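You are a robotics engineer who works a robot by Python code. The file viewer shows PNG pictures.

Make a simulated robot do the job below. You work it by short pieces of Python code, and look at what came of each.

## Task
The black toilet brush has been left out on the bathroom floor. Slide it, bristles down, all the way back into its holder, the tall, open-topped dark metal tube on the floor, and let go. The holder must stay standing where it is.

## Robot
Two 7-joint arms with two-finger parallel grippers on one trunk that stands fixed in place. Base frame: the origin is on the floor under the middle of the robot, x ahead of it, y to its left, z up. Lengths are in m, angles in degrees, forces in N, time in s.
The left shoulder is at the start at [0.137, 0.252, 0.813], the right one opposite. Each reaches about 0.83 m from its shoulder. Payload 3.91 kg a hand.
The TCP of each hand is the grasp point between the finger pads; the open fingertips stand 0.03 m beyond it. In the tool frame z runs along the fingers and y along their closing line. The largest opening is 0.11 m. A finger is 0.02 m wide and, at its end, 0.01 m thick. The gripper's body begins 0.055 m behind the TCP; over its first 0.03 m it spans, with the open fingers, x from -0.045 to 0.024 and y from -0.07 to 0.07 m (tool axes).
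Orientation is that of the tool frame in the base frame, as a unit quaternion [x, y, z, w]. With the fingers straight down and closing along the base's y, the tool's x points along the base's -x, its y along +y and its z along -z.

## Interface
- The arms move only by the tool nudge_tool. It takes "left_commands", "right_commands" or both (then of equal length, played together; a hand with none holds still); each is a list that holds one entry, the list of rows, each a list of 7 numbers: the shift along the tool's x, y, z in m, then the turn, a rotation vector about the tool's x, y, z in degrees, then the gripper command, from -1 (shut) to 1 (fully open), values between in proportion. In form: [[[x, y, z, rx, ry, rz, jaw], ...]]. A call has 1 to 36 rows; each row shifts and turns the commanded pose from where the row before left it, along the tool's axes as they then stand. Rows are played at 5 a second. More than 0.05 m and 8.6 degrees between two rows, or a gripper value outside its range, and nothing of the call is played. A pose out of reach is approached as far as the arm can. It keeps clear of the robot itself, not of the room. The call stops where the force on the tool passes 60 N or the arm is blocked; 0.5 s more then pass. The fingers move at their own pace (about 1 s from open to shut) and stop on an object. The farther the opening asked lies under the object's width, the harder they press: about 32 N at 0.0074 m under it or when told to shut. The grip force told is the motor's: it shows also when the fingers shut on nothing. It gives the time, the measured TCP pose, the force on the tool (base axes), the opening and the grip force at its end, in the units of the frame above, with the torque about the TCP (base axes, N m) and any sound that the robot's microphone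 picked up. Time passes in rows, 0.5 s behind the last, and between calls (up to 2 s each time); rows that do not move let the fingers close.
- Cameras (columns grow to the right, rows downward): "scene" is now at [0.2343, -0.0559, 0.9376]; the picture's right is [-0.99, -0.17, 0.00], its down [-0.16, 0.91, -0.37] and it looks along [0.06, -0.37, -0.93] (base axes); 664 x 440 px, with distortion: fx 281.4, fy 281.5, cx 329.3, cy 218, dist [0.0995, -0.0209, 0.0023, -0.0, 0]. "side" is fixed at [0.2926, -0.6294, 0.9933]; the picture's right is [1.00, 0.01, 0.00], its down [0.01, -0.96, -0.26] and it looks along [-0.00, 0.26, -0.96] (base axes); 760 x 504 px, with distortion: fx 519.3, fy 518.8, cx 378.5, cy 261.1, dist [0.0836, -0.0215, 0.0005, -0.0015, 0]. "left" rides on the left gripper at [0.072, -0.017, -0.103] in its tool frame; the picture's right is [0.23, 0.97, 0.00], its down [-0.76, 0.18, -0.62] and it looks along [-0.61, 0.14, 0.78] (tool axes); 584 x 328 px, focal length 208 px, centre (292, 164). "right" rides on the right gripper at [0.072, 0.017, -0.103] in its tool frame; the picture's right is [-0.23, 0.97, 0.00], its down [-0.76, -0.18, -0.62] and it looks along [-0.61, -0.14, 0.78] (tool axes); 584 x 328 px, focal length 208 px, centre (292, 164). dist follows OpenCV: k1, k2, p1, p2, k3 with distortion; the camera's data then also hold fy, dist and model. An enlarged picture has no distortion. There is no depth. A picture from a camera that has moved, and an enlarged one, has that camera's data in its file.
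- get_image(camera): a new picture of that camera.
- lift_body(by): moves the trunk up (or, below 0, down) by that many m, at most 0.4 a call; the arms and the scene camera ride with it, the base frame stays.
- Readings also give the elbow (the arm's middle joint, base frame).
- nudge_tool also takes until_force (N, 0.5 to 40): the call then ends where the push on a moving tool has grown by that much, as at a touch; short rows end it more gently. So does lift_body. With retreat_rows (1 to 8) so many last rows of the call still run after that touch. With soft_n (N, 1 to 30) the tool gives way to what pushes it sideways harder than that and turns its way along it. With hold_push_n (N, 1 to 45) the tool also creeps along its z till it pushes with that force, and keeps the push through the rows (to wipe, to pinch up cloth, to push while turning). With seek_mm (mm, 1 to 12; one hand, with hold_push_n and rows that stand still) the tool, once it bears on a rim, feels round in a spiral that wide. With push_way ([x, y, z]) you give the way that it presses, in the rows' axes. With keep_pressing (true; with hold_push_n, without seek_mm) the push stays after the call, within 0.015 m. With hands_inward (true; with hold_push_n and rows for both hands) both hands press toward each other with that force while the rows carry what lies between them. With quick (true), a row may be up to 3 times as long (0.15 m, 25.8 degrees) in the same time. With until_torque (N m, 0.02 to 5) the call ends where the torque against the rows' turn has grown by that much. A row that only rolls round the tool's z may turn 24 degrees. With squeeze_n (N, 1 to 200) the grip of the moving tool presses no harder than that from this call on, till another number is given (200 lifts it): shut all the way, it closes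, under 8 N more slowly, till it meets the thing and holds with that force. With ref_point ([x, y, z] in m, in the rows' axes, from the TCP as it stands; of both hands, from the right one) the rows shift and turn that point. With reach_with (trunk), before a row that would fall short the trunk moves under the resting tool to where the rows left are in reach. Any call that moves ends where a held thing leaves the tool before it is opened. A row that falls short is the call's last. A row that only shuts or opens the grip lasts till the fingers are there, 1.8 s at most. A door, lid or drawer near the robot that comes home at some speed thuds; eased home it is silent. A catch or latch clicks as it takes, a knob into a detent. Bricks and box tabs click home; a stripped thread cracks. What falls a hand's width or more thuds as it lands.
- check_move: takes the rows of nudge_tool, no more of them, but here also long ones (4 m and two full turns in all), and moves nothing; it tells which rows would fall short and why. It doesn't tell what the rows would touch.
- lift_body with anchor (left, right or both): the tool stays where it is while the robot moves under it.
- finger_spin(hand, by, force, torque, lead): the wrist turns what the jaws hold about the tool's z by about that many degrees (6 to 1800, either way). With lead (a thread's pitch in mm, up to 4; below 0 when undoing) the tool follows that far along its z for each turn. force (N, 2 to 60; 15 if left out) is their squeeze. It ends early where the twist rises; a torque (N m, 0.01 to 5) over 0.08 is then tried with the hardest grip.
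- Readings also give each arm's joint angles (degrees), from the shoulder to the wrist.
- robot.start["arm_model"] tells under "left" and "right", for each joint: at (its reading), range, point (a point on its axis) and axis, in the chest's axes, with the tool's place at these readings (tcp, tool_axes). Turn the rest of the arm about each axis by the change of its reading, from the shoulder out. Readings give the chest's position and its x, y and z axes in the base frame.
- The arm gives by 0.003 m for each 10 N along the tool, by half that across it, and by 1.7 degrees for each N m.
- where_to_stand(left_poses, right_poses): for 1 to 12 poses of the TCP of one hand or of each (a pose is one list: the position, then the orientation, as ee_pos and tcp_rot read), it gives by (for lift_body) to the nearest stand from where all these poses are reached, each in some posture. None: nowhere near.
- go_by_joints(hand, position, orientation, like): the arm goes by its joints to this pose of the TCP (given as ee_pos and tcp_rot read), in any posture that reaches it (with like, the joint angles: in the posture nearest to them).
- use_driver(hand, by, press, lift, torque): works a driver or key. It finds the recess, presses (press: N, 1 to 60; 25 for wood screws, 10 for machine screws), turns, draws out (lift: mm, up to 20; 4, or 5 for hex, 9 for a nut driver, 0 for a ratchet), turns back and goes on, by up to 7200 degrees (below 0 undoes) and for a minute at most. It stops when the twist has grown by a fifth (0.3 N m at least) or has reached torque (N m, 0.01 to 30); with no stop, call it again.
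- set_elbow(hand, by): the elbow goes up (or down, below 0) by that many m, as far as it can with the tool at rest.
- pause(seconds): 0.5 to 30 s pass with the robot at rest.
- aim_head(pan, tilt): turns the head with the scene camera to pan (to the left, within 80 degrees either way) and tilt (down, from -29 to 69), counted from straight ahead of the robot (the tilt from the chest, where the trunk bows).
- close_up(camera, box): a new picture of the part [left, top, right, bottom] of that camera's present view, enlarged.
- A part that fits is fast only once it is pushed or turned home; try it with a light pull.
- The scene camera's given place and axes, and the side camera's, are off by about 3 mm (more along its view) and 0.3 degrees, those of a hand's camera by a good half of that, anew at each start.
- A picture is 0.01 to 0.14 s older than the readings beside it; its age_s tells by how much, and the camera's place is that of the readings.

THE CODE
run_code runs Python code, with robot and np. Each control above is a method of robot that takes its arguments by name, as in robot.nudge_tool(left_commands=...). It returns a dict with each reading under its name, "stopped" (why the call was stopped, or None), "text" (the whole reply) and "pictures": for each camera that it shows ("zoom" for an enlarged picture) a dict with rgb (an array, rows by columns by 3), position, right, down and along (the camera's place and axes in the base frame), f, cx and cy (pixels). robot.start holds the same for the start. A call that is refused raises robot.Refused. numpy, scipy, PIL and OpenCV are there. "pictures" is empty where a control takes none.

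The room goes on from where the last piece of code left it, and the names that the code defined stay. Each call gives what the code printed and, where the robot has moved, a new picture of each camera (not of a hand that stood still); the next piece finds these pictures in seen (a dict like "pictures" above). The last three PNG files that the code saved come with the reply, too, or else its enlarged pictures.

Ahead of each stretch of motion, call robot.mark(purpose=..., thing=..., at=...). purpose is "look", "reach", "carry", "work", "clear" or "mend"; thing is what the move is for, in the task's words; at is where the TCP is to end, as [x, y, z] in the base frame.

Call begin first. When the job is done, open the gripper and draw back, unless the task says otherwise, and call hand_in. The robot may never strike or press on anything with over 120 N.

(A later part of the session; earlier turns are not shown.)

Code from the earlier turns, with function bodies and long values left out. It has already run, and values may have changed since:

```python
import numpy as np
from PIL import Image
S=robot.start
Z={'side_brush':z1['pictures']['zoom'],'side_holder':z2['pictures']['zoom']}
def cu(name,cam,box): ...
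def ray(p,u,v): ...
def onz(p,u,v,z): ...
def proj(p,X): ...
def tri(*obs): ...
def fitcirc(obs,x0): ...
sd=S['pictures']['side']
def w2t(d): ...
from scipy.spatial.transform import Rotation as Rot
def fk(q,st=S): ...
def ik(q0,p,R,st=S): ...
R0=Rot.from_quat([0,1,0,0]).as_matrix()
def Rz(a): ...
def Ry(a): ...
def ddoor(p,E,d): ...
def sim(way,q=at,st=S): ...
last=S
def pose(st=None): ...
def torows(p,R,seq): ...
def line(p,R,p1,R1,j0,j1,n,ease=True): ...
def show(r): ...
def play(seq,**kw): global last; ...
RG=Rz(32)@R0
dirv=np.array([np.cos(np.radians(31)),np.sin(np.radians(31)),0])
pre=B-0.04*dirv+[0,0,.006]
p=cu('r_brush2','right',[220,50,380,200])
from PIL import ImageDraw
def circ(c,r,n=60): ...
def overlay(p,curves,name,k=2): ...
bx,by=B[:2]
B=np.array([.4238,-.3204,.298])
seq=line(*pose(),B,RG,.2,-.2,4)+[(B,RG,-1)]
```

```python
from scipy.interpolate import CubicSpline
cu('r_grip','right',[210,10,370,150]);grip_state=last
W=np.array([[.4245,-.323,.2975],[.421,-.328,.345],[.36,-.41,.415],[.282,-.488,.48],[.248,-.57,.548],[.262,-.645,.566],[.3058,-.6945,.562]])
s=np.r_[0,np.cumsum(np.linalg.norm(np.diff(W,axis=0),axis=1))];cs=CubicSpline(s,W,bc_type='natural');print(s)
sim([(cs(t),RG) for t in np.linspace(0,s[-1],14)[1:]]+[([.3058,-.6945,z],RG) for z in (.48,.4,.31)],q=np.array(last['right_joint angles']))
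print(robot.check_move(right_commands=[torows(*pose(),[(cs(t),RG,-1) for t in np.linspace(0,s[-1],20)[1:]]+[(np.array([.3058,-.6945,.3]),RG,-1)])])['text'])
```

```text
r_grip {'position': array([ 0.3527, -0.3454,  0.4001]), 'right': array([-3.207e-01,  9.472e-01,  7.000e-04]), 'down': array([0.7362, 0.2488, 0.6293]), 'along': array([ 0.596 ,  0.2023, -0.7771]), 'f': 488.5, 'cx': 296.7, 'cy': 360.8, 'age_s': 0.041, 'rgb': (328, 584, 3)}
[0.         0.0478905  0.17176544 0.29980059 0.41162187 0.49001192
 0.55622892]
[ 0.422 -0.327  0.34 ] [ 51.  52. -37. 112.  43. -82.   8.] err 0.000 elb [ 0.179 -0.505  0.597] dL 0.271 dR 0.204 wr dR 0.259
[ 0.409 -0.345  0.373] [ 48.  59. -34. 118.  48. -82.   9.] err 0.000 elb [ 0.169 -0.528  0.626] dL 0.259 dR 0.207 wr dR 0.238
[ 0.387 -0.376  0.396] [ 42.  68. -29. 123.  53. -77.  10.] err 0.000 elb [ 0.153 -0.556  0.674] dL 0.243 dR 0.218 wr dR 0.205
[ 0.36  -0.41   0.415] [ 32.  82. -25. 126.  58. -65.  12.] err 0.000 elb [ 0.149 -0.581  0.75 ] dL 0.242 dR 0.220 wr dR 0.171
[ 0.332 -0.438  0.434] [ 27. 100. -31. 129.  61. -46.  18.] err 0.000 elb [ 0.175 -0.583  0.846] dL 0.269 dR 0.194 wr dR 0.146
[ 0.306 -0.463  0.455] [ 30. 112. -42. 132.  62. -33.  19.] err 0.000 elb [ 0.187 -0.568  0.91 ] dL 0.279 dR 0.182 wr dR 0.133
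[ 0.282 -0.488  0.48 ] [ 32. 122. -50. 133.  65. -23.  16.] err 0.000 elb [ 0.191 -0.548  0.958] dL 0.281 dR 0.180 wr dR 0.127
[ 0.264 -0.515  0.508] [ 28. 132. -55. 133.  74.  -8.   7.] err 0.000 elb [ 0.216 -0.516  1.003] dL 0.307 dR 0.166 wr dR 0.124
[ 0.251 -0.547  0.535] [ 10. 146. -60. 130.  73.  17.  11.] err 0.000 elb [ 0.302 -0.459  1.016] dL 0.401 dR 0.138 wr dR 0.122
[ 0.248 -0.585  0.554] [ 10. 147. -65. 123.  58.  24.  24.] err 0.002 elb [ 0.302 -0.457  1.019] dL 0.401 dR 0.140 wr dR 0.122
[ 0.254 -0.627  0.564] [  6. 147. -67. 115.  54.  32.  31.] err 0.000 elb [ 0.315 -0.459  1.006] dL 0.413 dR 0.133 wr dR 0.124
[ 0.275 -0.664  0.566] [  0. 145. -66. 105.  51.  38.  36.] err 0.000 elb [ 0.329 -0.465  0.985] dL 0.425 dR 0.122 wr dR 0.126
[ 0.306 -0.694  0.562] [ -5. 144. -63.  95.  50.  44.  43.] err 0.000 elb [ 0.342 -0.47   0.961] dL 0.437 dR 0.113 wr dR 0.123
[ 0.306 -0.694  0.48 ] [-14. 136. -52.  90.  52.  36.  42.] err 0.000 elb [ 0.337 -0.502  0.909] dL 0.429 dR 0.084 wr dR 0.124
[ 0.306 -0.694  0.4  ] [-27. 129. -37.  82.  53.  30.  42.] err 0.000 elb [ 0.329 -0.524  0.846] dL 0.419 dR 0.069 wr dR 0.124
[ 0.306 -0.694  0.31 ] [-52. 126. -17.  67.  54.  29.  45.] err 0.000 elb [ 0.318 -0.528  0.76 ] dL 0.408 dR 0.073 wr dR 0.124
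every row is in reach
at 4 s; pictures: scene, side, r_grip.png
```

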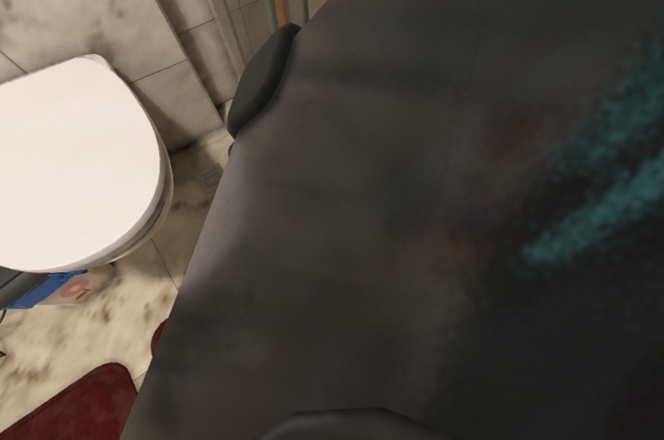

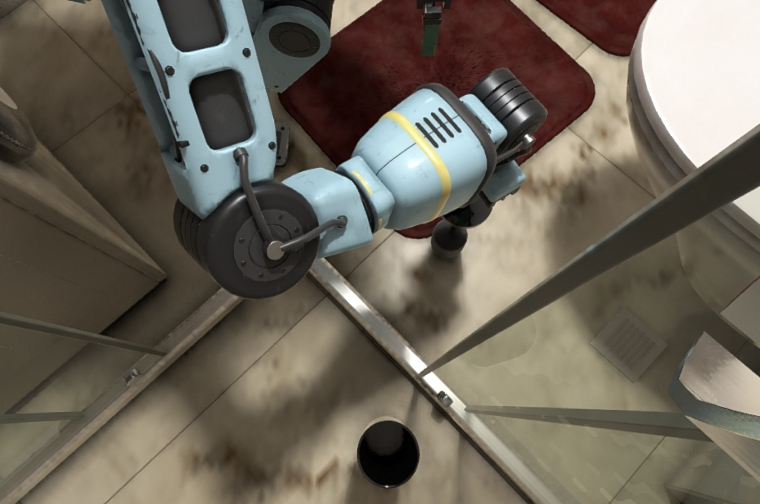

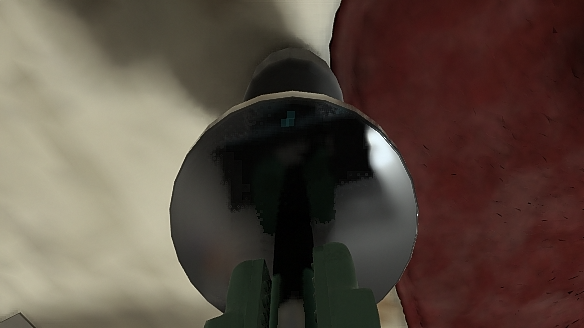

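```python
def mk(W):
    W=np.array(W);s=np.r_[0,np.cumsum(np.linalg.norm(np.diff(W,axis=0),axis=1))];return CubicSpline(s,W,bc_type='natural'),s
q0=np.array(last['right_joint angles'])
p0=[.4245,-.323,.2975];H=[.3058,-.6945,.562]
print('check');sim([(pre,RG),(p0,RG)])
for nm,W in {'late':[p0,[.419,-.328,.335],[.35,-.40,.375],[.265,-.49,.405],[.225,-.58,.47],[.228,-.635,.545],[.262,-.672,.566],H],
 'early':[p0,[.422,-.326,.36],[.39,-.38,.47],[.29,-.48,.545],[.248,-.57,.565],[.262,-.645,.566],H],
 'wide':[p0,[.419,-.328,.335],[.34,-.40,.385],[.25,-.49,.44],[.215,-.58,.51],[.235,-.655,.56],H]}.items():
    cs,s=mk(W);print(nm,s[-1])
    sim([(cs(t),RG) for t in np.linspace(0,s[-1],14)[1:]]+[([.3058,-.6945,z],RG) for z in (.48,.4,.31)],q=q0)
```

```text
check
[ 0.39  -0.342  0.306] [ 45.  54. -38. 110.  41. -74.   8.] err 0.000 elb [ 0.156 -0.513  0.603] dL 0.248 dR 0.223 wr dR 0.239
[ 0.424 -0.323  0.298] [ 51.  48. -40. 104.  40. -77.   6.] err 0.000 elb [ 0.181 -0.488  0.58 ] dL 0.276 dR 0.209 wr dR 0.263
late 0.5879769437198321
[ 0.417 -0.33   0.34 ] [ 50.  53. -37. 113.  44. -81.   8.] err 0.000 elb [ 0.175 -0.509  0.601] dL 0.267 dR 0.207 wr dR 0.254
[ 0.392 -0.356  0.363] [ 44.  61. -33. 119.  47. -78.  10.] err 0.000 elb [ 0.157 -0.537  0.638] dL 0.247 dR 0.217 wr dR 0.225
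[ 0.358 -0.392  0.373] [ 34.  72. -29. 122.  51. -68.  11.] err 0.000 elb [ 0.139 -0.566  0.695] dL 0.231 dR 0.230 wr dR 0.188
[ 0.323 -0.426  0.381] [ 24.  86. -28. 125.  53. -53.  16.] err 0.000 elb [ 0.147 -0.584  0.769] dL 0.241 dR 0.222 wr dR 0.161
[ 0.292 -0.457  0.391] [ 20. 100. -36. 126.  50. -37.  23.] err 0.000 elb [ 0.175 -0.584  0.837] dL 0.269 dR 0.194 wr dR 0.145
[ 0.266 -0.489  0.404] [ 21. 108. -46. 126.  47. -25.  28.] err 0.000 elb [ 0.19  -0.576  0.881] dL 0.282 dR 0.179 wr dR 0.138
[ 0.246 -0.524  0.423] [ 23. 115. -54. 124.  45. -15.  28.] err 0.000 elb [ 0.198 -0.565  0.915] dL 0.289 dR 0.172 wr dR 0.135
[ 0.232 -0.56   0.449] [ 22. 122. -59. 122.  47.  -4.  27.] err 0.000 elb [ 0.212 -0.549  0.947] dL 0.302 dR 0.160 wr dR 0.139
[ 0.222 -0.59   0.483] [ 19. 129. -63. 120.  47.   7.  28.] err 0.000 elb [ 0.233 -0.528  0.975] dL 0.323 dR 0.146 wr dR 0.147
[ 0.22  -0.616  0.522] [ 16. 136. -67. 117.  46.  18.  30.] err 0.000 elb [ 0.255 -0.505  0.998] dL 0.347 dR 0.137 wr dR 0.153
[ 0.234 -0.644  0.553] [ 12. 140. -68. 112.  44.  28.  35.] err 0.000 elb [ 0.278 -0.487  1.004] dL 0.372 dR 0.130 wr dR 0.149
[ 0.265 -0.674  0.566] [  6. 142. -66. 103.  42.  36.  42.] err 0.000 elb [ 0.302 -0.48   0.993] dL 0.396 dR 0.121 wr dR 0.140
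[ 0.306 -0.694  0.562] [ -0. 142. -62.  95.  42.  40.  48.] err 0.000 elb [ 0.323 -0.479  0.973] dL 0.417 dR 0.111 wr dR 0.123
[ 0.306 -0.694  0.48 ] [ -9. 133. -51.  90.  43.  32.  47.] err 0.000 elb [ 0.319 -0.512  0.918] dL 0.410 dR 0.085 wr dR 0.124
[ 0.306 -0.694  0.4  ] [-24. 126. -36.  82.  43.  27.  48.] err 0.000 elb [ 0.313 -0.534  0.853] dL 0.403 dR 0.073 wr dR 0.124
[ 0.306 -0.694  0.31 ] [-50. 123. -13.  67.  44.  26.  51.] err 0.000 elb [ 0.305 -0.537  0.766] dL 0.395 dR 0.077 wr dR 0.124
early 0.5931795330276729
[ 0.423 -0.324  0.343] [ 51.  52. -37. 112.  43. -82.   8.] err 0.000 elb [ 0.18  -0.504  0.596] dL 0.273 dR 0.203 wr dR 0.262
[ 0.419 -0.333  0.388] [ 51.  57. -34. 119.  48. -86.  10.] err 0.000 elb [ 0.179 -0.523  0.62 ] dL 0.269 dR 0.199 wr dR 0.252
[ 0.409 -0.352  0.429] [ 49.  64. -29. 125.  55. -86.  12.] err 0.000 elb [ 0.172 -0.546  0.655] dL 0.262 dR 0.200 wr dR 0.232
[ 0.393 -0.376  0.465] [ 44.  75. -23. 130.  62. -82.  13.] err 0.000 elb [ 0.16  -0.571  0.712] dL 0.252 dR 0.209 wr dR 0.205
[ 0.369 -0.402  0.495] [ 35.  96. -21. 134.  71. -64.  16.] err 0.000 elb [ 0.168 -0.585  0.83 ] dL 0.262 dR 0.201 wr dR 0.178
[ 0.34  -0.428  0.518] [ 41. 113. -35. 138.  76. -46.  14.] err 0.000 elb [ 0.17  -0.566  0.926] dL 0.261 dR 0.200 wr dR 0.154
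[ 0.309 -0.458  0.536] [ 46. 124. -48. 139.  81. -35.   6.] err 0.000 elb [ 0.154 -0.542  0.979] dL 0.244 dR 0.218 wr dR 0.136
[ 0.281 -0.492  0.549] [ 50. 131. -58. 137.  90. -28.  -9.] err 0.000 elb [ 0.137 -0.522  1.011] dL 0.227 dR 0.240 wr dR 0.125
[ 0.258 -0.532  0.56 ] [ 56. 133. -67. 133. 102. -27. -27.] err 0.000 elb [ 0.11  -0.514  1.02 ] dL 0.201 dR 0.268 wr dR 0.121
[ 0.247 -0.576  0.565] [ 63. 133. -73. 126. 111. -32. -42.] err 0.000 elb [ 0.084 -0.517  1.01 ] dL 0.175 dR 0.292 wr dR 0.122
[ 0.252 -0.622  0.567] [ 67. 129. -74. 116. 116. -38. -52.] err 0.000 elb [ 0.074 -0.529  0.991] dL 0.165 dR 0.299 wr dR 0.124
[ 0.274 -0.662  0.565] [ 68. 124. -72. 106. 119. -44. -57.] err 0.000 elb [ 0.082 -0.544  0.967] dL 0.172 dR 0.289 wr dR 0.126
[ 0.306 -0.695  0.562] [ 67. 118. -66.  95. 120. -50. -59.] err 0.000 elb [ 0.1   -0.56   0.939] dL 0.191 dR 0.270 wr dR 0.124
[ 0.306 -0.694  0.48 ] [ 64. 108. -70.  90. 116. -42. -57.] err 0.000 elb [ 0.122 -0.578  0.889] dL 0.215 dR 0.247 wr dR 0.124
[ 0.306 -0.694  0.4  ] [ 62.  97. -72.  82. 113. -37. -57.] err 0.000 elb [ 0.141 -0.587  0.828] dL 0.236 dR 0.228 wr dR 0.124
[ 0.306 -0.694  0.31 ] [ 60.  83. -73.  67. 113. -34. -62.] err 0.000 elb [ 0.162 -0.58   0.748] dL 0.255 dR 0.207 wr dR 0.124
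wide 0.5875856112427797
[ 0.417 -0.33   0.341] [ 50.  53. -37. 113.  44. -81.   8.] err 0.000 elb [ 0.175 -0.508  0.601] dL 0.267 dR 0.207 wr dR 0.255
[ 0.392 -0.353  0.366] [ 44.  61. -33. 119.  47. -79.  10.] err 0.000 elb [ 0.157 -0.536  0.636] dL 0.247 dR 0.216 wr dR 0.229
[ 0.357 -0.385  0.38 ] [ 35.  72. -29. 124.  50. -70.  12.] err 0.000 elb [ 0.14  -0.565  0.694] dL 0.231 dR 0.230 wr dR 0.196
[ 0.321 -0.417  0.392] [ 24.  88. -28. 127.  52. -54.  18.] err 0.000 elb [ 0.151 -0.585  0.777] dL 0.245 dR 0.219 wr dR 0.170
[ 0.289 -0.446  0.409] [ 21. 103. -37. 130.  49. -37.  27.] err 0.000 elb [ 0.181 -0.581  0.854] dL 0.274 dR 0.188 wr dR 0.156
[ 0.262 -0.475  0.428] [ 25. 112. -48. 131.  45. -26.  32.] err 0.000 elb [ 0.192 -0.569  0.904] dL 0.284 dR 0.177 wr dR 0.150
[ 0.24  -0.505  0.451] [ 28. 119. -58. 131.  42. -16.  33.] err 0.000 elb [ 0.194 -0.555  0.942] dL 0.284 dR 0.177 wr dR 0.149
[ 0.224 -0.538  0.477] [ 28. 126. -64. 129.  42.  -6.  31.] err 0.000 elb [ 0.202 -0.537  0.975] dL 0.292 dR 0.173 wr dR 0.151
[ 0.216 -0.574  0.505] [ 24. 133. -67. 125.  42.   6.  31.] err 0.000 elb [ 0.222 -0.517  0.999] dL 0.313 dR 0.160 wr dR 0.153
[ 0.216 -0.613  0.534] [ 19. 137. -69. 119.  41.  18.  34.] err 0.000 elb [ 0.246 -0.499  1.01 ] dL 0.338 dR 0.147 wr dR 0.156
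[ 0.23  -0.649  0.557] [ 14. 140. -70. 111.  40.  28.  38.] err 0.000 elb [ 0.268 -0.489  1.009] dL 0.361 dR 0.136 wr dR 0.155
[ 0.262 -0.675  0.565] [  9. 141. -66. 103.  39.  34.  44.] err 0.000 elb [ 0.291 -0.485  0.997] dL 0.385 dR 0.123 wr dR 0.143
[ 0.306 -0.694  0.562] [  2. 141. -61.  95.  38.  39.  51.] err 0.000 elb [ 0.315 -0.483  0.977] dL 0.409 dR 0.111 wr dR 0.123
[ 0.306 -0.694  0.48 ] [ -7. 132. -50.  90.  39.  31.  50.] err 0.000 elb [ 0.312 -0.515  0.921] dL 0.403 dR 0.086 wr dR 0.124
[ 0.306 -0.694  0.4  ] [-22. 124. -35.  82.  39.  26.  51.] err 0.000 elb [ 0.306 -0.537  0.856] dL 0.396 dR 0.076 wr dR 0.124
[ 0.306 -0.694  0.31 ] [-50. 121. -11.  67.  40.  25.  53.] err 0.000 elb [ 0.3   -0.541  0.768] dL 0.390 dR 0.080 wr dR 0.124
at 4 s; pictures: none, as the robot has not moved
```

```python
cs,s=mk([p0,[.423,-.325,.36],[.392,-.375,.475],[.29,-.478,.55],[.245,-.57,.566],[.26,-.647,.567],H])
s1=.375
ts=np.linspace(0,1,16)[1:]
robot.mark(purpose='carry',thing='black toilet brush',at=[.3058,-.6945,.308])
r=play([(cs(s1*(3*t*t-2*t**3)),RG,-1) for t in ts])
```

```text
stopped stopped in row 13 (right hand): the held thing left the tool; the commanded pose is now the measured one
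time 7.2
right_ee_pos [0.2955, -0.4701, 0.5475]
right_tcp_rot [-0.275, 0.962, 0.001, 0.0]
right_contact_force [1.1, -0.8, -0.9]
right_ft_torque [0.0, 0.0, -0.03]
right_grip_width 0.0001
right_finger_force 23.3
right_joint angles [50.7, 127.7, -53.6, 139.3, 85.5, -32.6, -0.8]
right_elbow [0.1391, -0.529, 0.9981]
chest position [0.1222, -0.0009, 0.8268]
["right joints allow a turn about the tool's z of: [170.0, -190.0]", 'heard: thud', 'stopped in row 13 (right hand): the held thing left the tool; the commanded pose is now the measured one']
at 7 s; pictures: scene, right, side
```

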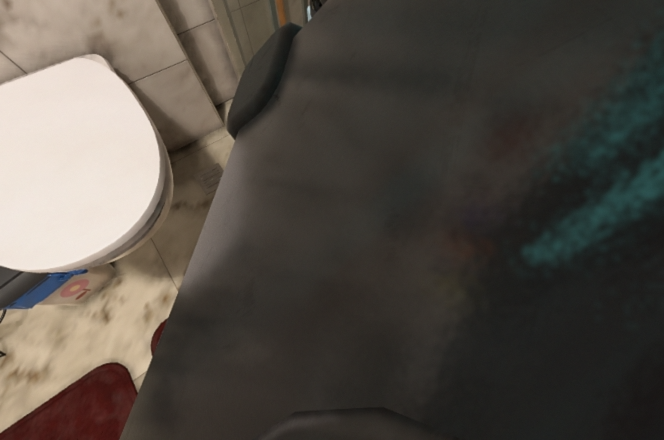

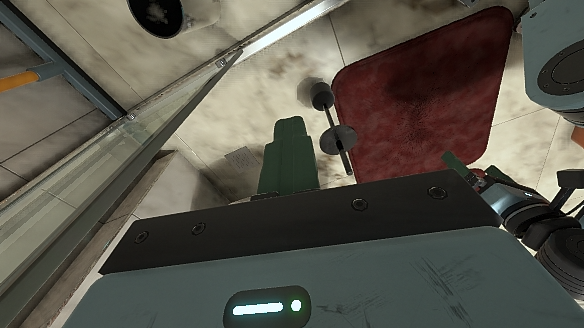

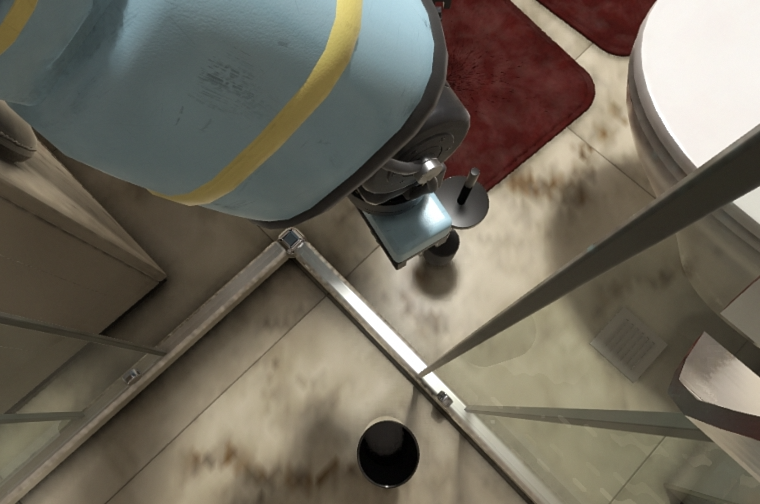

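```python
drop=dict(seen)
for c in ['right','left','side']:
    g=robot.get_image(camera=c);Z['now_'+c]=g['pictures'][c];print(g['text'])
cu('r3','right',[240,50,420,200]);cu('s3','side',[380,140,560,310]);cu('l3','left',[0,0,260,180]);
```

```text
taken
taken
taken
r3 {'position': array([ 0.2246, -0.4935,  0.6511]), 'right': array([-0.3201,  0.9474,  0.0031]), 'down': array([0.7433, 0.249 , 0.6208]), 'along': array([ 0.5874,  0.201 , -0.784 ]), 'f': 456.0, 'cx': 208.9, 'cy': 249.3, 'age_s': 0.021, 'rgb': (328, 584, 3)}
s3 {'position': array([ 0.2926, -0.6294,  0.9933]), 'right': array([1.    , 0.0059, 0.    ]), 'down': array([ 0.0057, -0.9649, -0.2625]), 'along': array([-0.0015,  0.2625, -0.9649]), 'f': 1544.3, 'cx': 110.1, 'cy': 358.9, 'age_s': 0.104, 'rgb': (505, 760, 3)}
l3 {'position': array([ 0.2898, -0.0645,  0.4352]), 'right': array([-2.285e-01,  9.735e-01,  9.000e-04]), 'down': array([0.7601, 0.1779, 0.625 ]), 'along': array([ 0.6083,  0.1435, -0.7806]), 'f': 380.0, 'cx': 532.1, 'cy': 298.8, 'age_s': 0.044, 'rgb': (328, 584, 3)}
at 10 s; pictures: r3.png, s3.png, l3.png
```

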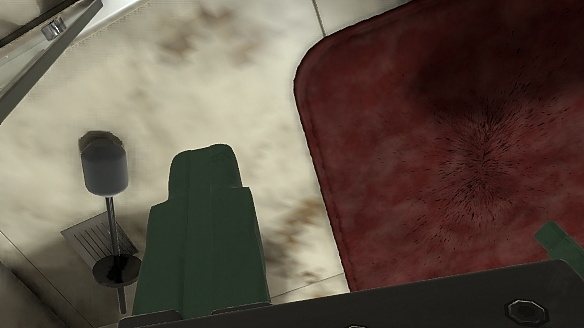

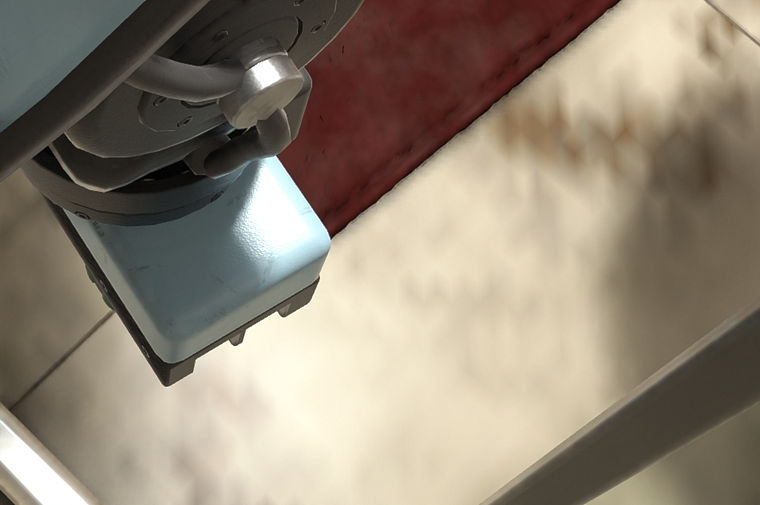

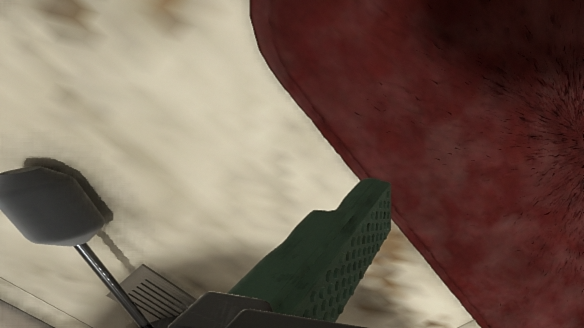

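```python
for c in ['right','left','side','scene']:
    g=robot.get_image(camera=c);Z['now2_'+c]=g['pictures'][c]
Image.fromarray(np.hstack([Z['now_side']['rgb'],Z['now2_side']['rgb']])).save('a.png')
Image.fromarray(np.vstack([np.hstack([Z['now_right']['rgb'],Z['now2_right']['rgb']]),np.hstack([Z['now_left']['rgb'],Z['now2_left']['rgb']])])).save('b.png')
Image.fromarray(Z['now2_scene']['rgb']).save('c.png')
```

```text
at 11 s; pictures: a.png, b.png, c.png
```

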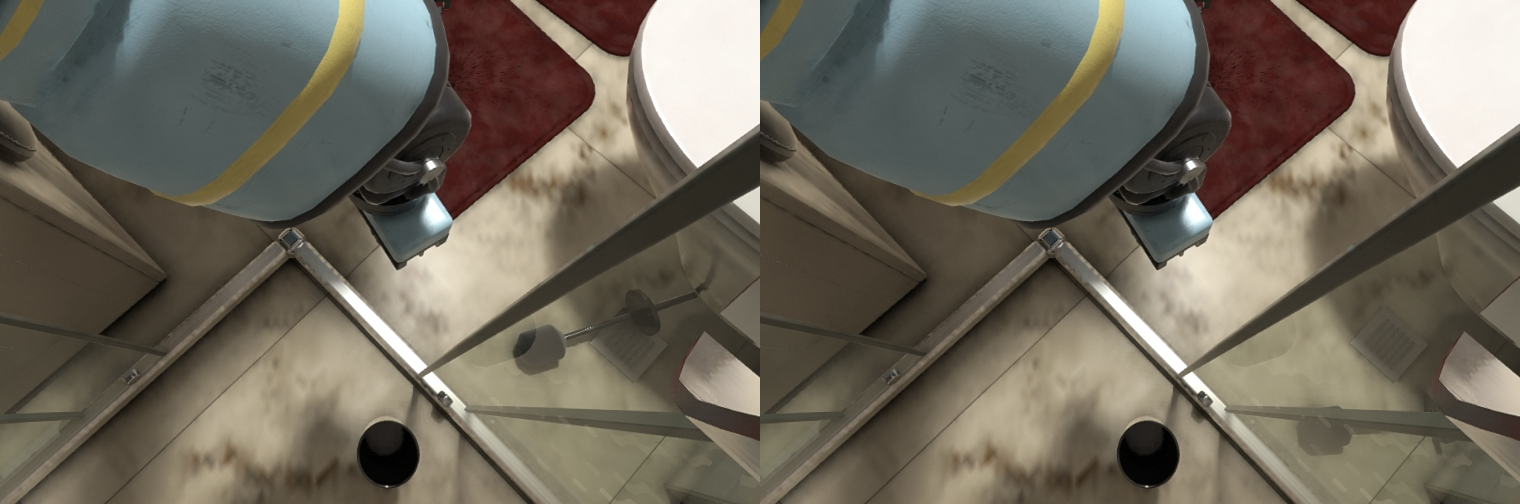

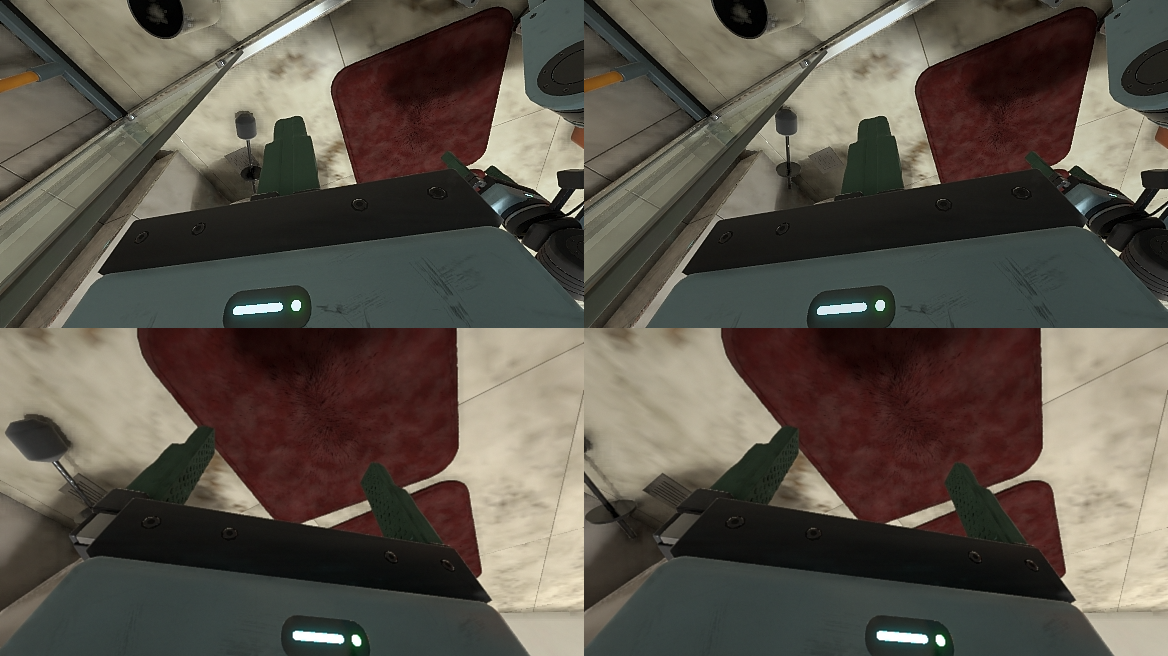

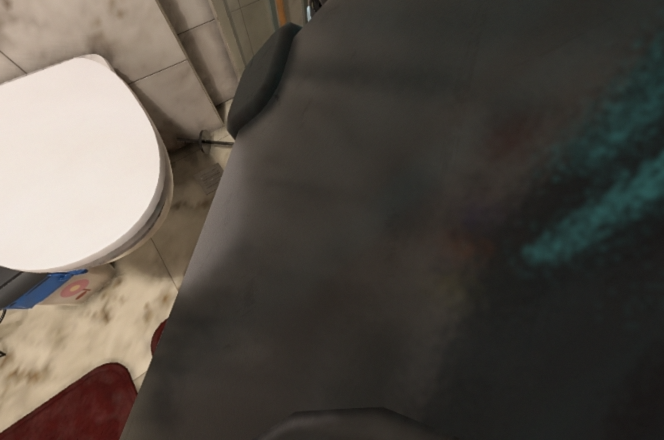

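```python
def bright(name,g=.6,k=2):
    a=Z[name]['rgb'].astype(float);a=np.clip(a/np.percentile(a,99.5),0,1)**g
    im=Image.fromarray((255*a).astype(np.uint8));im.resize((int(im.width*k),int(im.height*k)),Image.LANCZOS).save(name+'.png')
cu('r4','right',[140,85,280,215]);cu('s4','side',[510,350,760,504]);cu('c4','scene',[150,100,260,190])
for n in ['r4','s4','c4']:bright(n,.8)
```

```text
r4 {'position': array([ 0.2246, -0.4935,  0.6511]), 'right': array([-0.3201,  0.9474,  0.003 ]), 'down': array([0.7433, 0.2491, 0.6208]), 'along': array([ 0.5873,  0.201 , -0.784 ]), 'f': 526.1, 'cx': 498.9, 'cy': 199.3, 'age_s': 0.035, 'rgb': (328, 584, 3)}
s4 {'position': array([ 0.2926, -0.6294,  0.9933]), 'right': array([1.    , 0.0059, 0.    ]), 'down': array([ 0.0057, -0.9649, -0.2625]), 'along': array([-0.0015,  0.2625, -0.9649]), 'f': 1648.1, 'cx': -409.6, 'cy': -261.6, 'age_s': 0.074, 'rgb': (505, 760, 3)}
c4 {'position': array([ 0.2343, -0.0559,  0.9374]), 'right': array([-0.9854, -0.17  ,  0.    ]), 'down': array([-0.1577,  0.9142, -0.3733]), 'along': array([ 0.0634, -0.3678, -0.9277]), 'f': 1399.5, 'cx': 931.7, 'cy': 576.1, 'age_s': 0.036, 'rgb': (441, 664, 3)}
at 11 s; pictures: r4.png, s4.png, c4.png
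```

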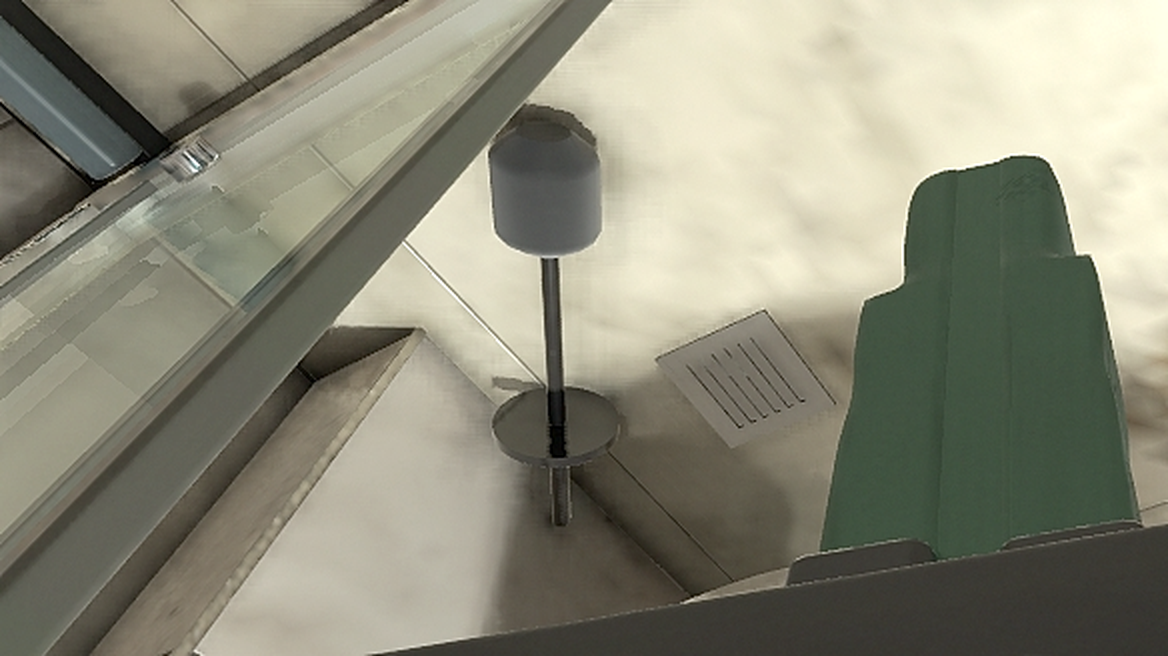

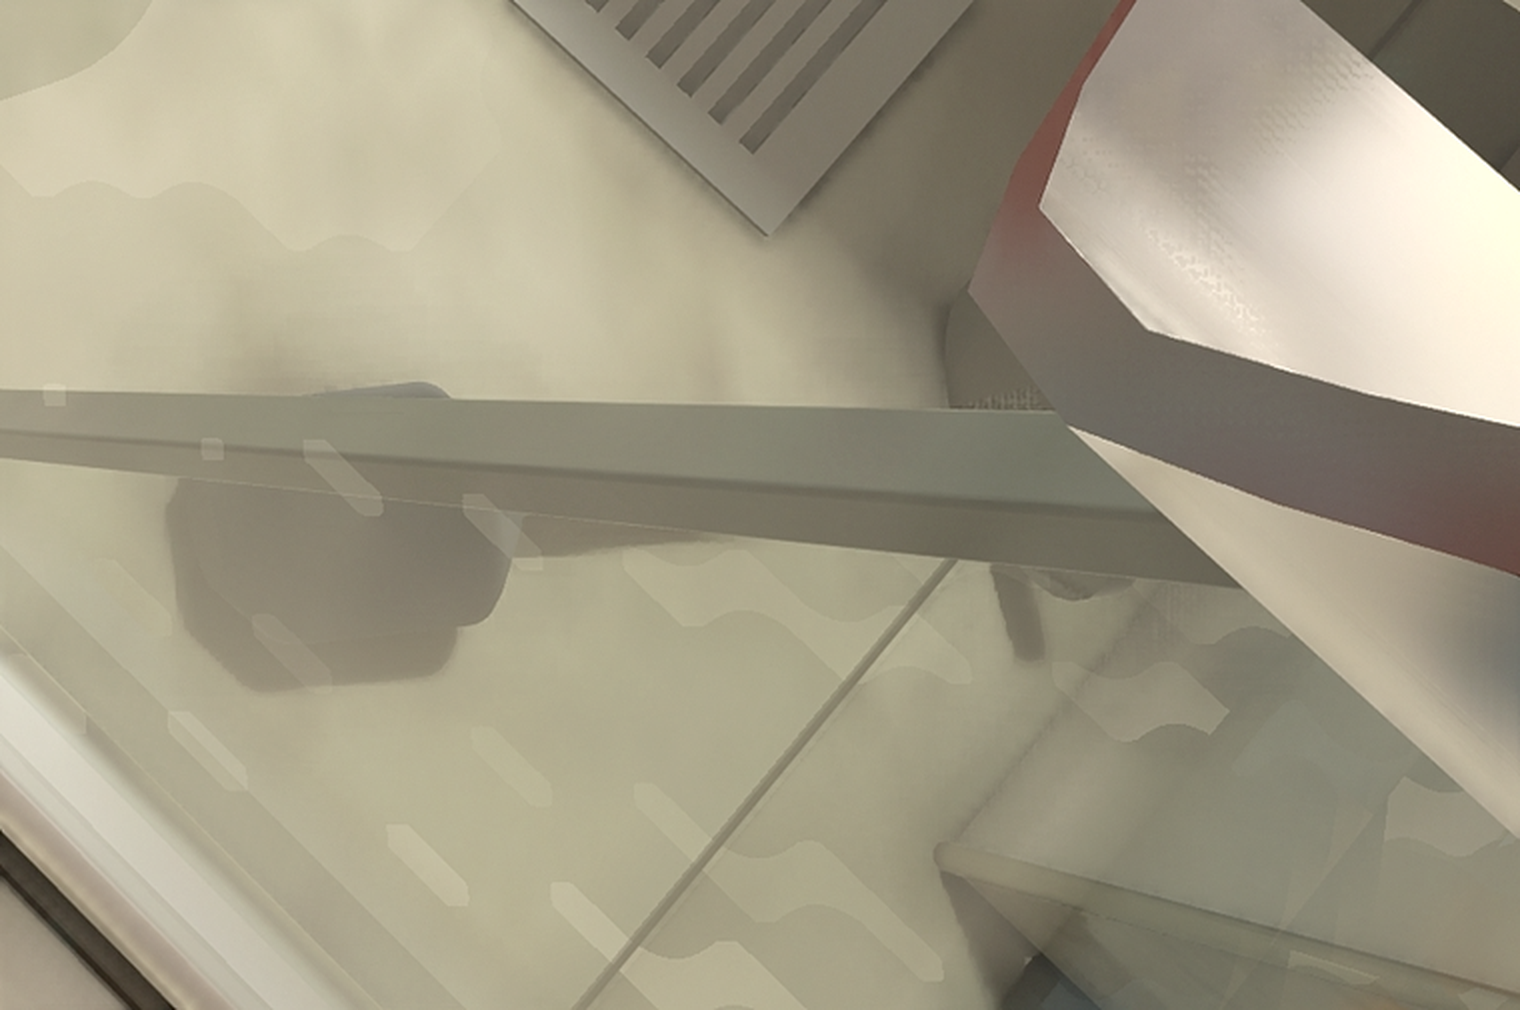

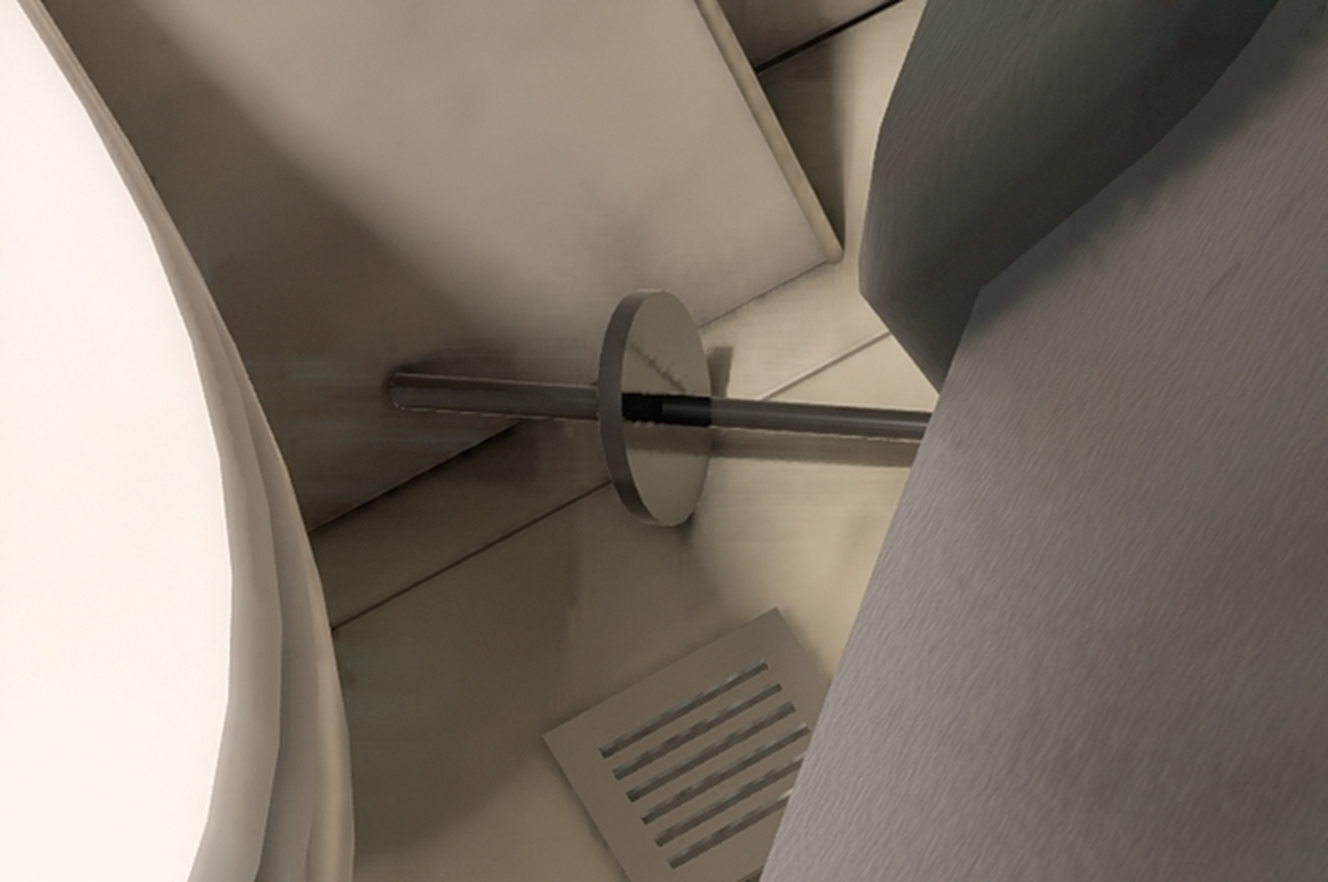

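```python
print('tip',tri((Z['r4'],280.5,261),(Z['c4'],198,195)))
print('lid under centre',tri((Z['r4'],278.5,211),(Z['c4'],333,204)))
print('head end',tri((Z['r4'],272,68),(Z['s4'],108,265)), onz(Z['r4'],272,68,.031))
print('head mid',onz(Z['r4'],273,97,.033),onz(Z['s4'],185,256,.033))
print('wall corner',tri((Z['r4'],211,165),(Z['c4'],418,130),(Z['s4'],469,427)))
print('wall pt',onz(Z['c4'],157,265,0),onz(Z['r4'],347,298,0))
print('sill outer',onz(Z['s4'],0,275,0),onz(Z['s4'],232,504,0), onz(Z['s4'],0,310,0.03),onz(Z['s4'],195,504,0.03))
print('door foot',tri((Z['now2_right'],241,50),(Z['side_door'],158,258)))
sc=Z['now2_scene']
for z in (.40,.43,.46):
    print(z,[np.round(onz(sc,u,v,z)[:2],3).tolist() for u,v in [(97,55),(130,97),(155,145),(160,190),(140,230),(100,258),(50,272),(0,266)]])
    print(z,[np.round(onz(sd,u,v,z)[:2],3).tolist() for u,v in [(656,0),(641,45),(645,90),(665,135),(700,170),(758,218)]])
print([ (k,last[k]) for k in last if 'trunk' in k])
```

```text
tip (array([ 0.91410544, -0.6317869 ,  0.03961107]), [np.float64(0.002617162831167898), np.float64(0.0026171628311679775)])
lid under centre (array([ 0.81020507, -0.64379481,  0.03575634]), [np.float64(0.002456567288629366), np.float64(0.0024565672886292227)])
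head end (array([ 0.57976879, -0.6701753 ,  0.03351313]), [np.float64(0.0007591681267904362), np.float64(0.0007591681267902837)]) [ 0.58064076 -0.67141862  0.031     ]
head mid [ 0.62043667 -0.66694804  0.033     ] [ 0.62366216 -0.66461474  0.033     ]
wall corner (array([ 0.79260877, -0.75793691, -0.0100614 ]), [np.float64(0.0031895550628411873), np.float64(0.002339835904342028), np.float64(0.0012708222503830533)])
wall pt [ 9.48880349e-01 -5.85143725e-01  1.11022302e-16] [ 1.02256806 -0.5186404   0.        ]
sill outer [ 0.52796252 -0.67686564  0.        ] [ 0.64944046 -0.79704549  0.        ] [ 0.51975943 -0.69388247  0.03      ] [ 0.61876483 -0.7920996   0.03      ]
door foot (array([ 0.3659347 , -0.5830205 ,  0.04285756]), [np.float64(0.001353329309186517), np.float64(0.0013533293091864949)])
0.4 [[0.909, -0.6], [0.783, -0.492], [0.68, -0.375], [0.628, -0.271], [0.631, -0.182], [0.676, -0.119], [0.747, -0.082], [0.833, -0.08]]
0.4 [[0.656, -0.108], [0.63, -0.176], [0.628, -0.241], [0.645, -0.304], [0.68, -0.351], [0.736, -0.413]]
0.43 [[0.871, -0.569], [0.753, -0.467], [0.655, -0.358], [0.606, -0.259], [0.609, -0.175], [0.652, -0.115], [0.718, -0.081], [0.8, -0.079]]
0.43 [[0.638, -0.135], [0.613, -0.199], [0.611, -0.261], [0.627, -0.321], [0.66, -0.365], [0.713, -0.424]]
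0.46 [[0.833, -0.539], [0.722, -0.443], [0.63, -0.34], [0.584, -0.247], [0.586, -0.168], [0.627, -0.112], [0.689, -0.079], [0.766, -0.077]]
0.46 [[0.619, -0.161], [0.596, -0.222], [0.594, -0.28], [0.609, -0.337], [0.641, -0.379], [0.691, -0.435]]
[('trunk travel left (down, up)', [-0.084, 0.43])]
at 11 s; pictures: none, as the robot has not moved
```

```python
def frame(zdir,roll=0):
    z=np.array(zdir,float);z/=np.linalg.norm(z);y=np.cross([0,0,1],z);y/=np.linalg.norm(y);x=np.cross(y,z)
    return np.c_[x,y,z]@Rz(roll)
def wts(p,R,hand='right'):
    r=robot.where_to_stand(**{hand+'_poses':[[float(a) for a in np.r_[p,Rot.from_matrix(R).as_quat()]]]});return r.get('by')
head=np.array([.621,-.666,.033]);sh=np.array([.16,-.252,.73]);d=(head-sh)/np.linalg.norm(head-sh)
for back in np.arange(0,.21,.01):
    print(round(back,3),np.round(head-back*d,3),wts(head-back*d,frame(d)))
```

```text
0.0 [ 0.621 -0.666  0.033] None
0.01 [ 0.616 -0.662  0.04 ] None
0.02 [ 0.611 -0.657  0.048] None
0.03 [ 0.606 -0.653  0.055] None
0.04 [ 0.601 -0.648  0.063] None
0.05 [ 0.596 -0.644  0.07 ] None
0.06 [ 0.591 -0.639  0.078] None
0.07 [ 0.586 -0.635  0.085] None
0.08 [ 0.581 -0.63   0.093] None
0.09 [ 0.577 -0.626  0.1  ] None
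0.1 [ 0.572 -0.622  0.108] None
0.11 [ 0.567 -0.617  0.115] None
0.12 [ 0.562 -0.613  0.123] None
0.13 [ 0.557 -0.608  0.13 ] None
0.14 [ 0.552 -0.604  0.138] None
0.15 [ 0.547 -0.599  0.145] None
0.16 [ 0.542 -0.595  0.153] None
0.17 [ 0.537 -0.591  0.16 ] None
0.18 [ 0.532 -0.586  0.168] None
0.19 [ 0.527 -0.582  0.175] None
0.2 [ 0.522 -0.577  0.182] None
at 11 s; pictures: scene, side
```

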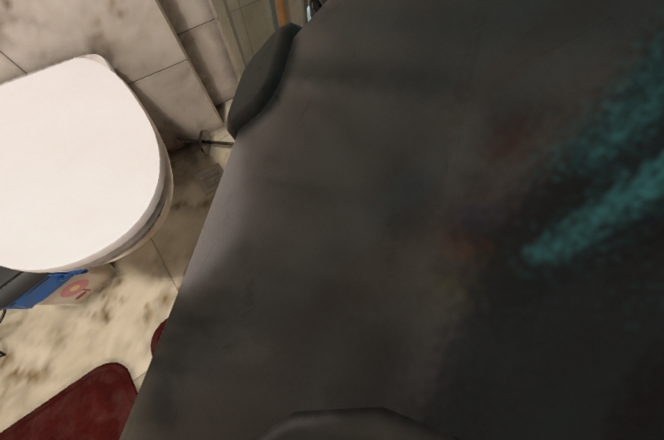

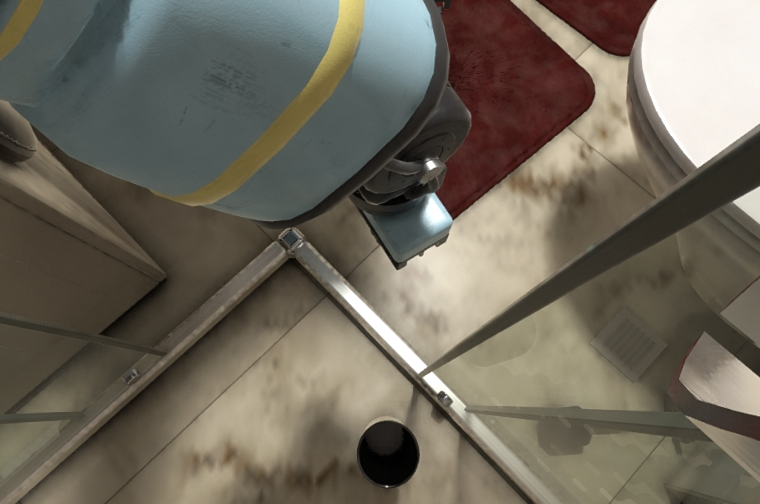

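```python
def wts(p,R,hand='right'):
    r=robot.where_to_stand(**{hand+'_poses':[[float(a) for a in np.r_[p,Rot.from_matrix(R).as_quat()]]]});return r['text']
for back in [0,.1,.2,.22,.25,.3,.35,.4]:
    print(round(back,3),np.round(head-back*d,3),[wts(head-back*d,frame(d,ro)) for ro in (0,90,180)])
def chk(seq,st=None): return robot.check_move(right_commands=[torows(*pose(st),[(np.array(p),R,1) for p,R in seq])])['text']
for back in [0,.1,.15,.2,.25]:
    print(back,chk([([.42,-.35,.35],RG),(head-back*d,frame(d))]))
for z in [.2,.15,.1,.05,.03,0,-.03,-.06]:print(z,wts([.3,-.3,z],R0))
```

```text
0 [ 0.621 -0.666  0.033] ['by: None', 'by: None', 'by: None']
0.1 [ 0.572 -0.622  0.108] ['by: None', 'by: None', 'by: None']
0.2 [ 0.522 -0.577  0.182] ['by: None', 'by: None', 'by: None']
0.22 [ 0.512 -0.568  0.197] ['by: 0.0', 'by: 0.0', 'by: 0.0']
0.25 [ 0.497 -0.555  0.22 ] ['by: 0.0', 'by: 0.0', 'by: 0.0']
0.3 [ 0.473 -0.533  0.257] ['by: 0.0', 'by: 0.0', 'by: 0.0']
0.35 [ 0.448 -0.511  0.295] ['by: 0.0', 'by: 0.0', 'by: 0.0']
0.4 [ 0.423 -0.488  0.332] ['by: 0.0', 'by: 0.0', 'by: 0.0']
0 right hand would fall short: row 2 (row 2: the arm is stretched; short by 0.187 m and 32.0 degrees; no clear posture reaches the last pose from here; with reach_with the robot looks for a place from which the rows are in reach)
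0.1 right hand would fall short: row 2 (row 2: the arm is stretched; short by 0.077 m and 16.0 degrees; no clear posture reaches the last pose from here; with reach_with the robot looks for a place from which the rows are in reach)
0.15 right hand would fall short: row 2 (row 2: the arm is stretched; short by 0.024 m and 6.0 degrees; the last pose is in reach with the trunk moved by -0.05 m; with reach_with the robot looks for a place from which the rows are in reach)
0.2 every row is in reach
0.25 every row is in reach
0.2 by: 0.0
0.15 by: 0.0
0.1 by: 0.0
0.05 by: 0.0
0.03 by: None
0 by: None
-0.03 by: None
-0.06 by: None
at 11 s; pictures: scene, side
```

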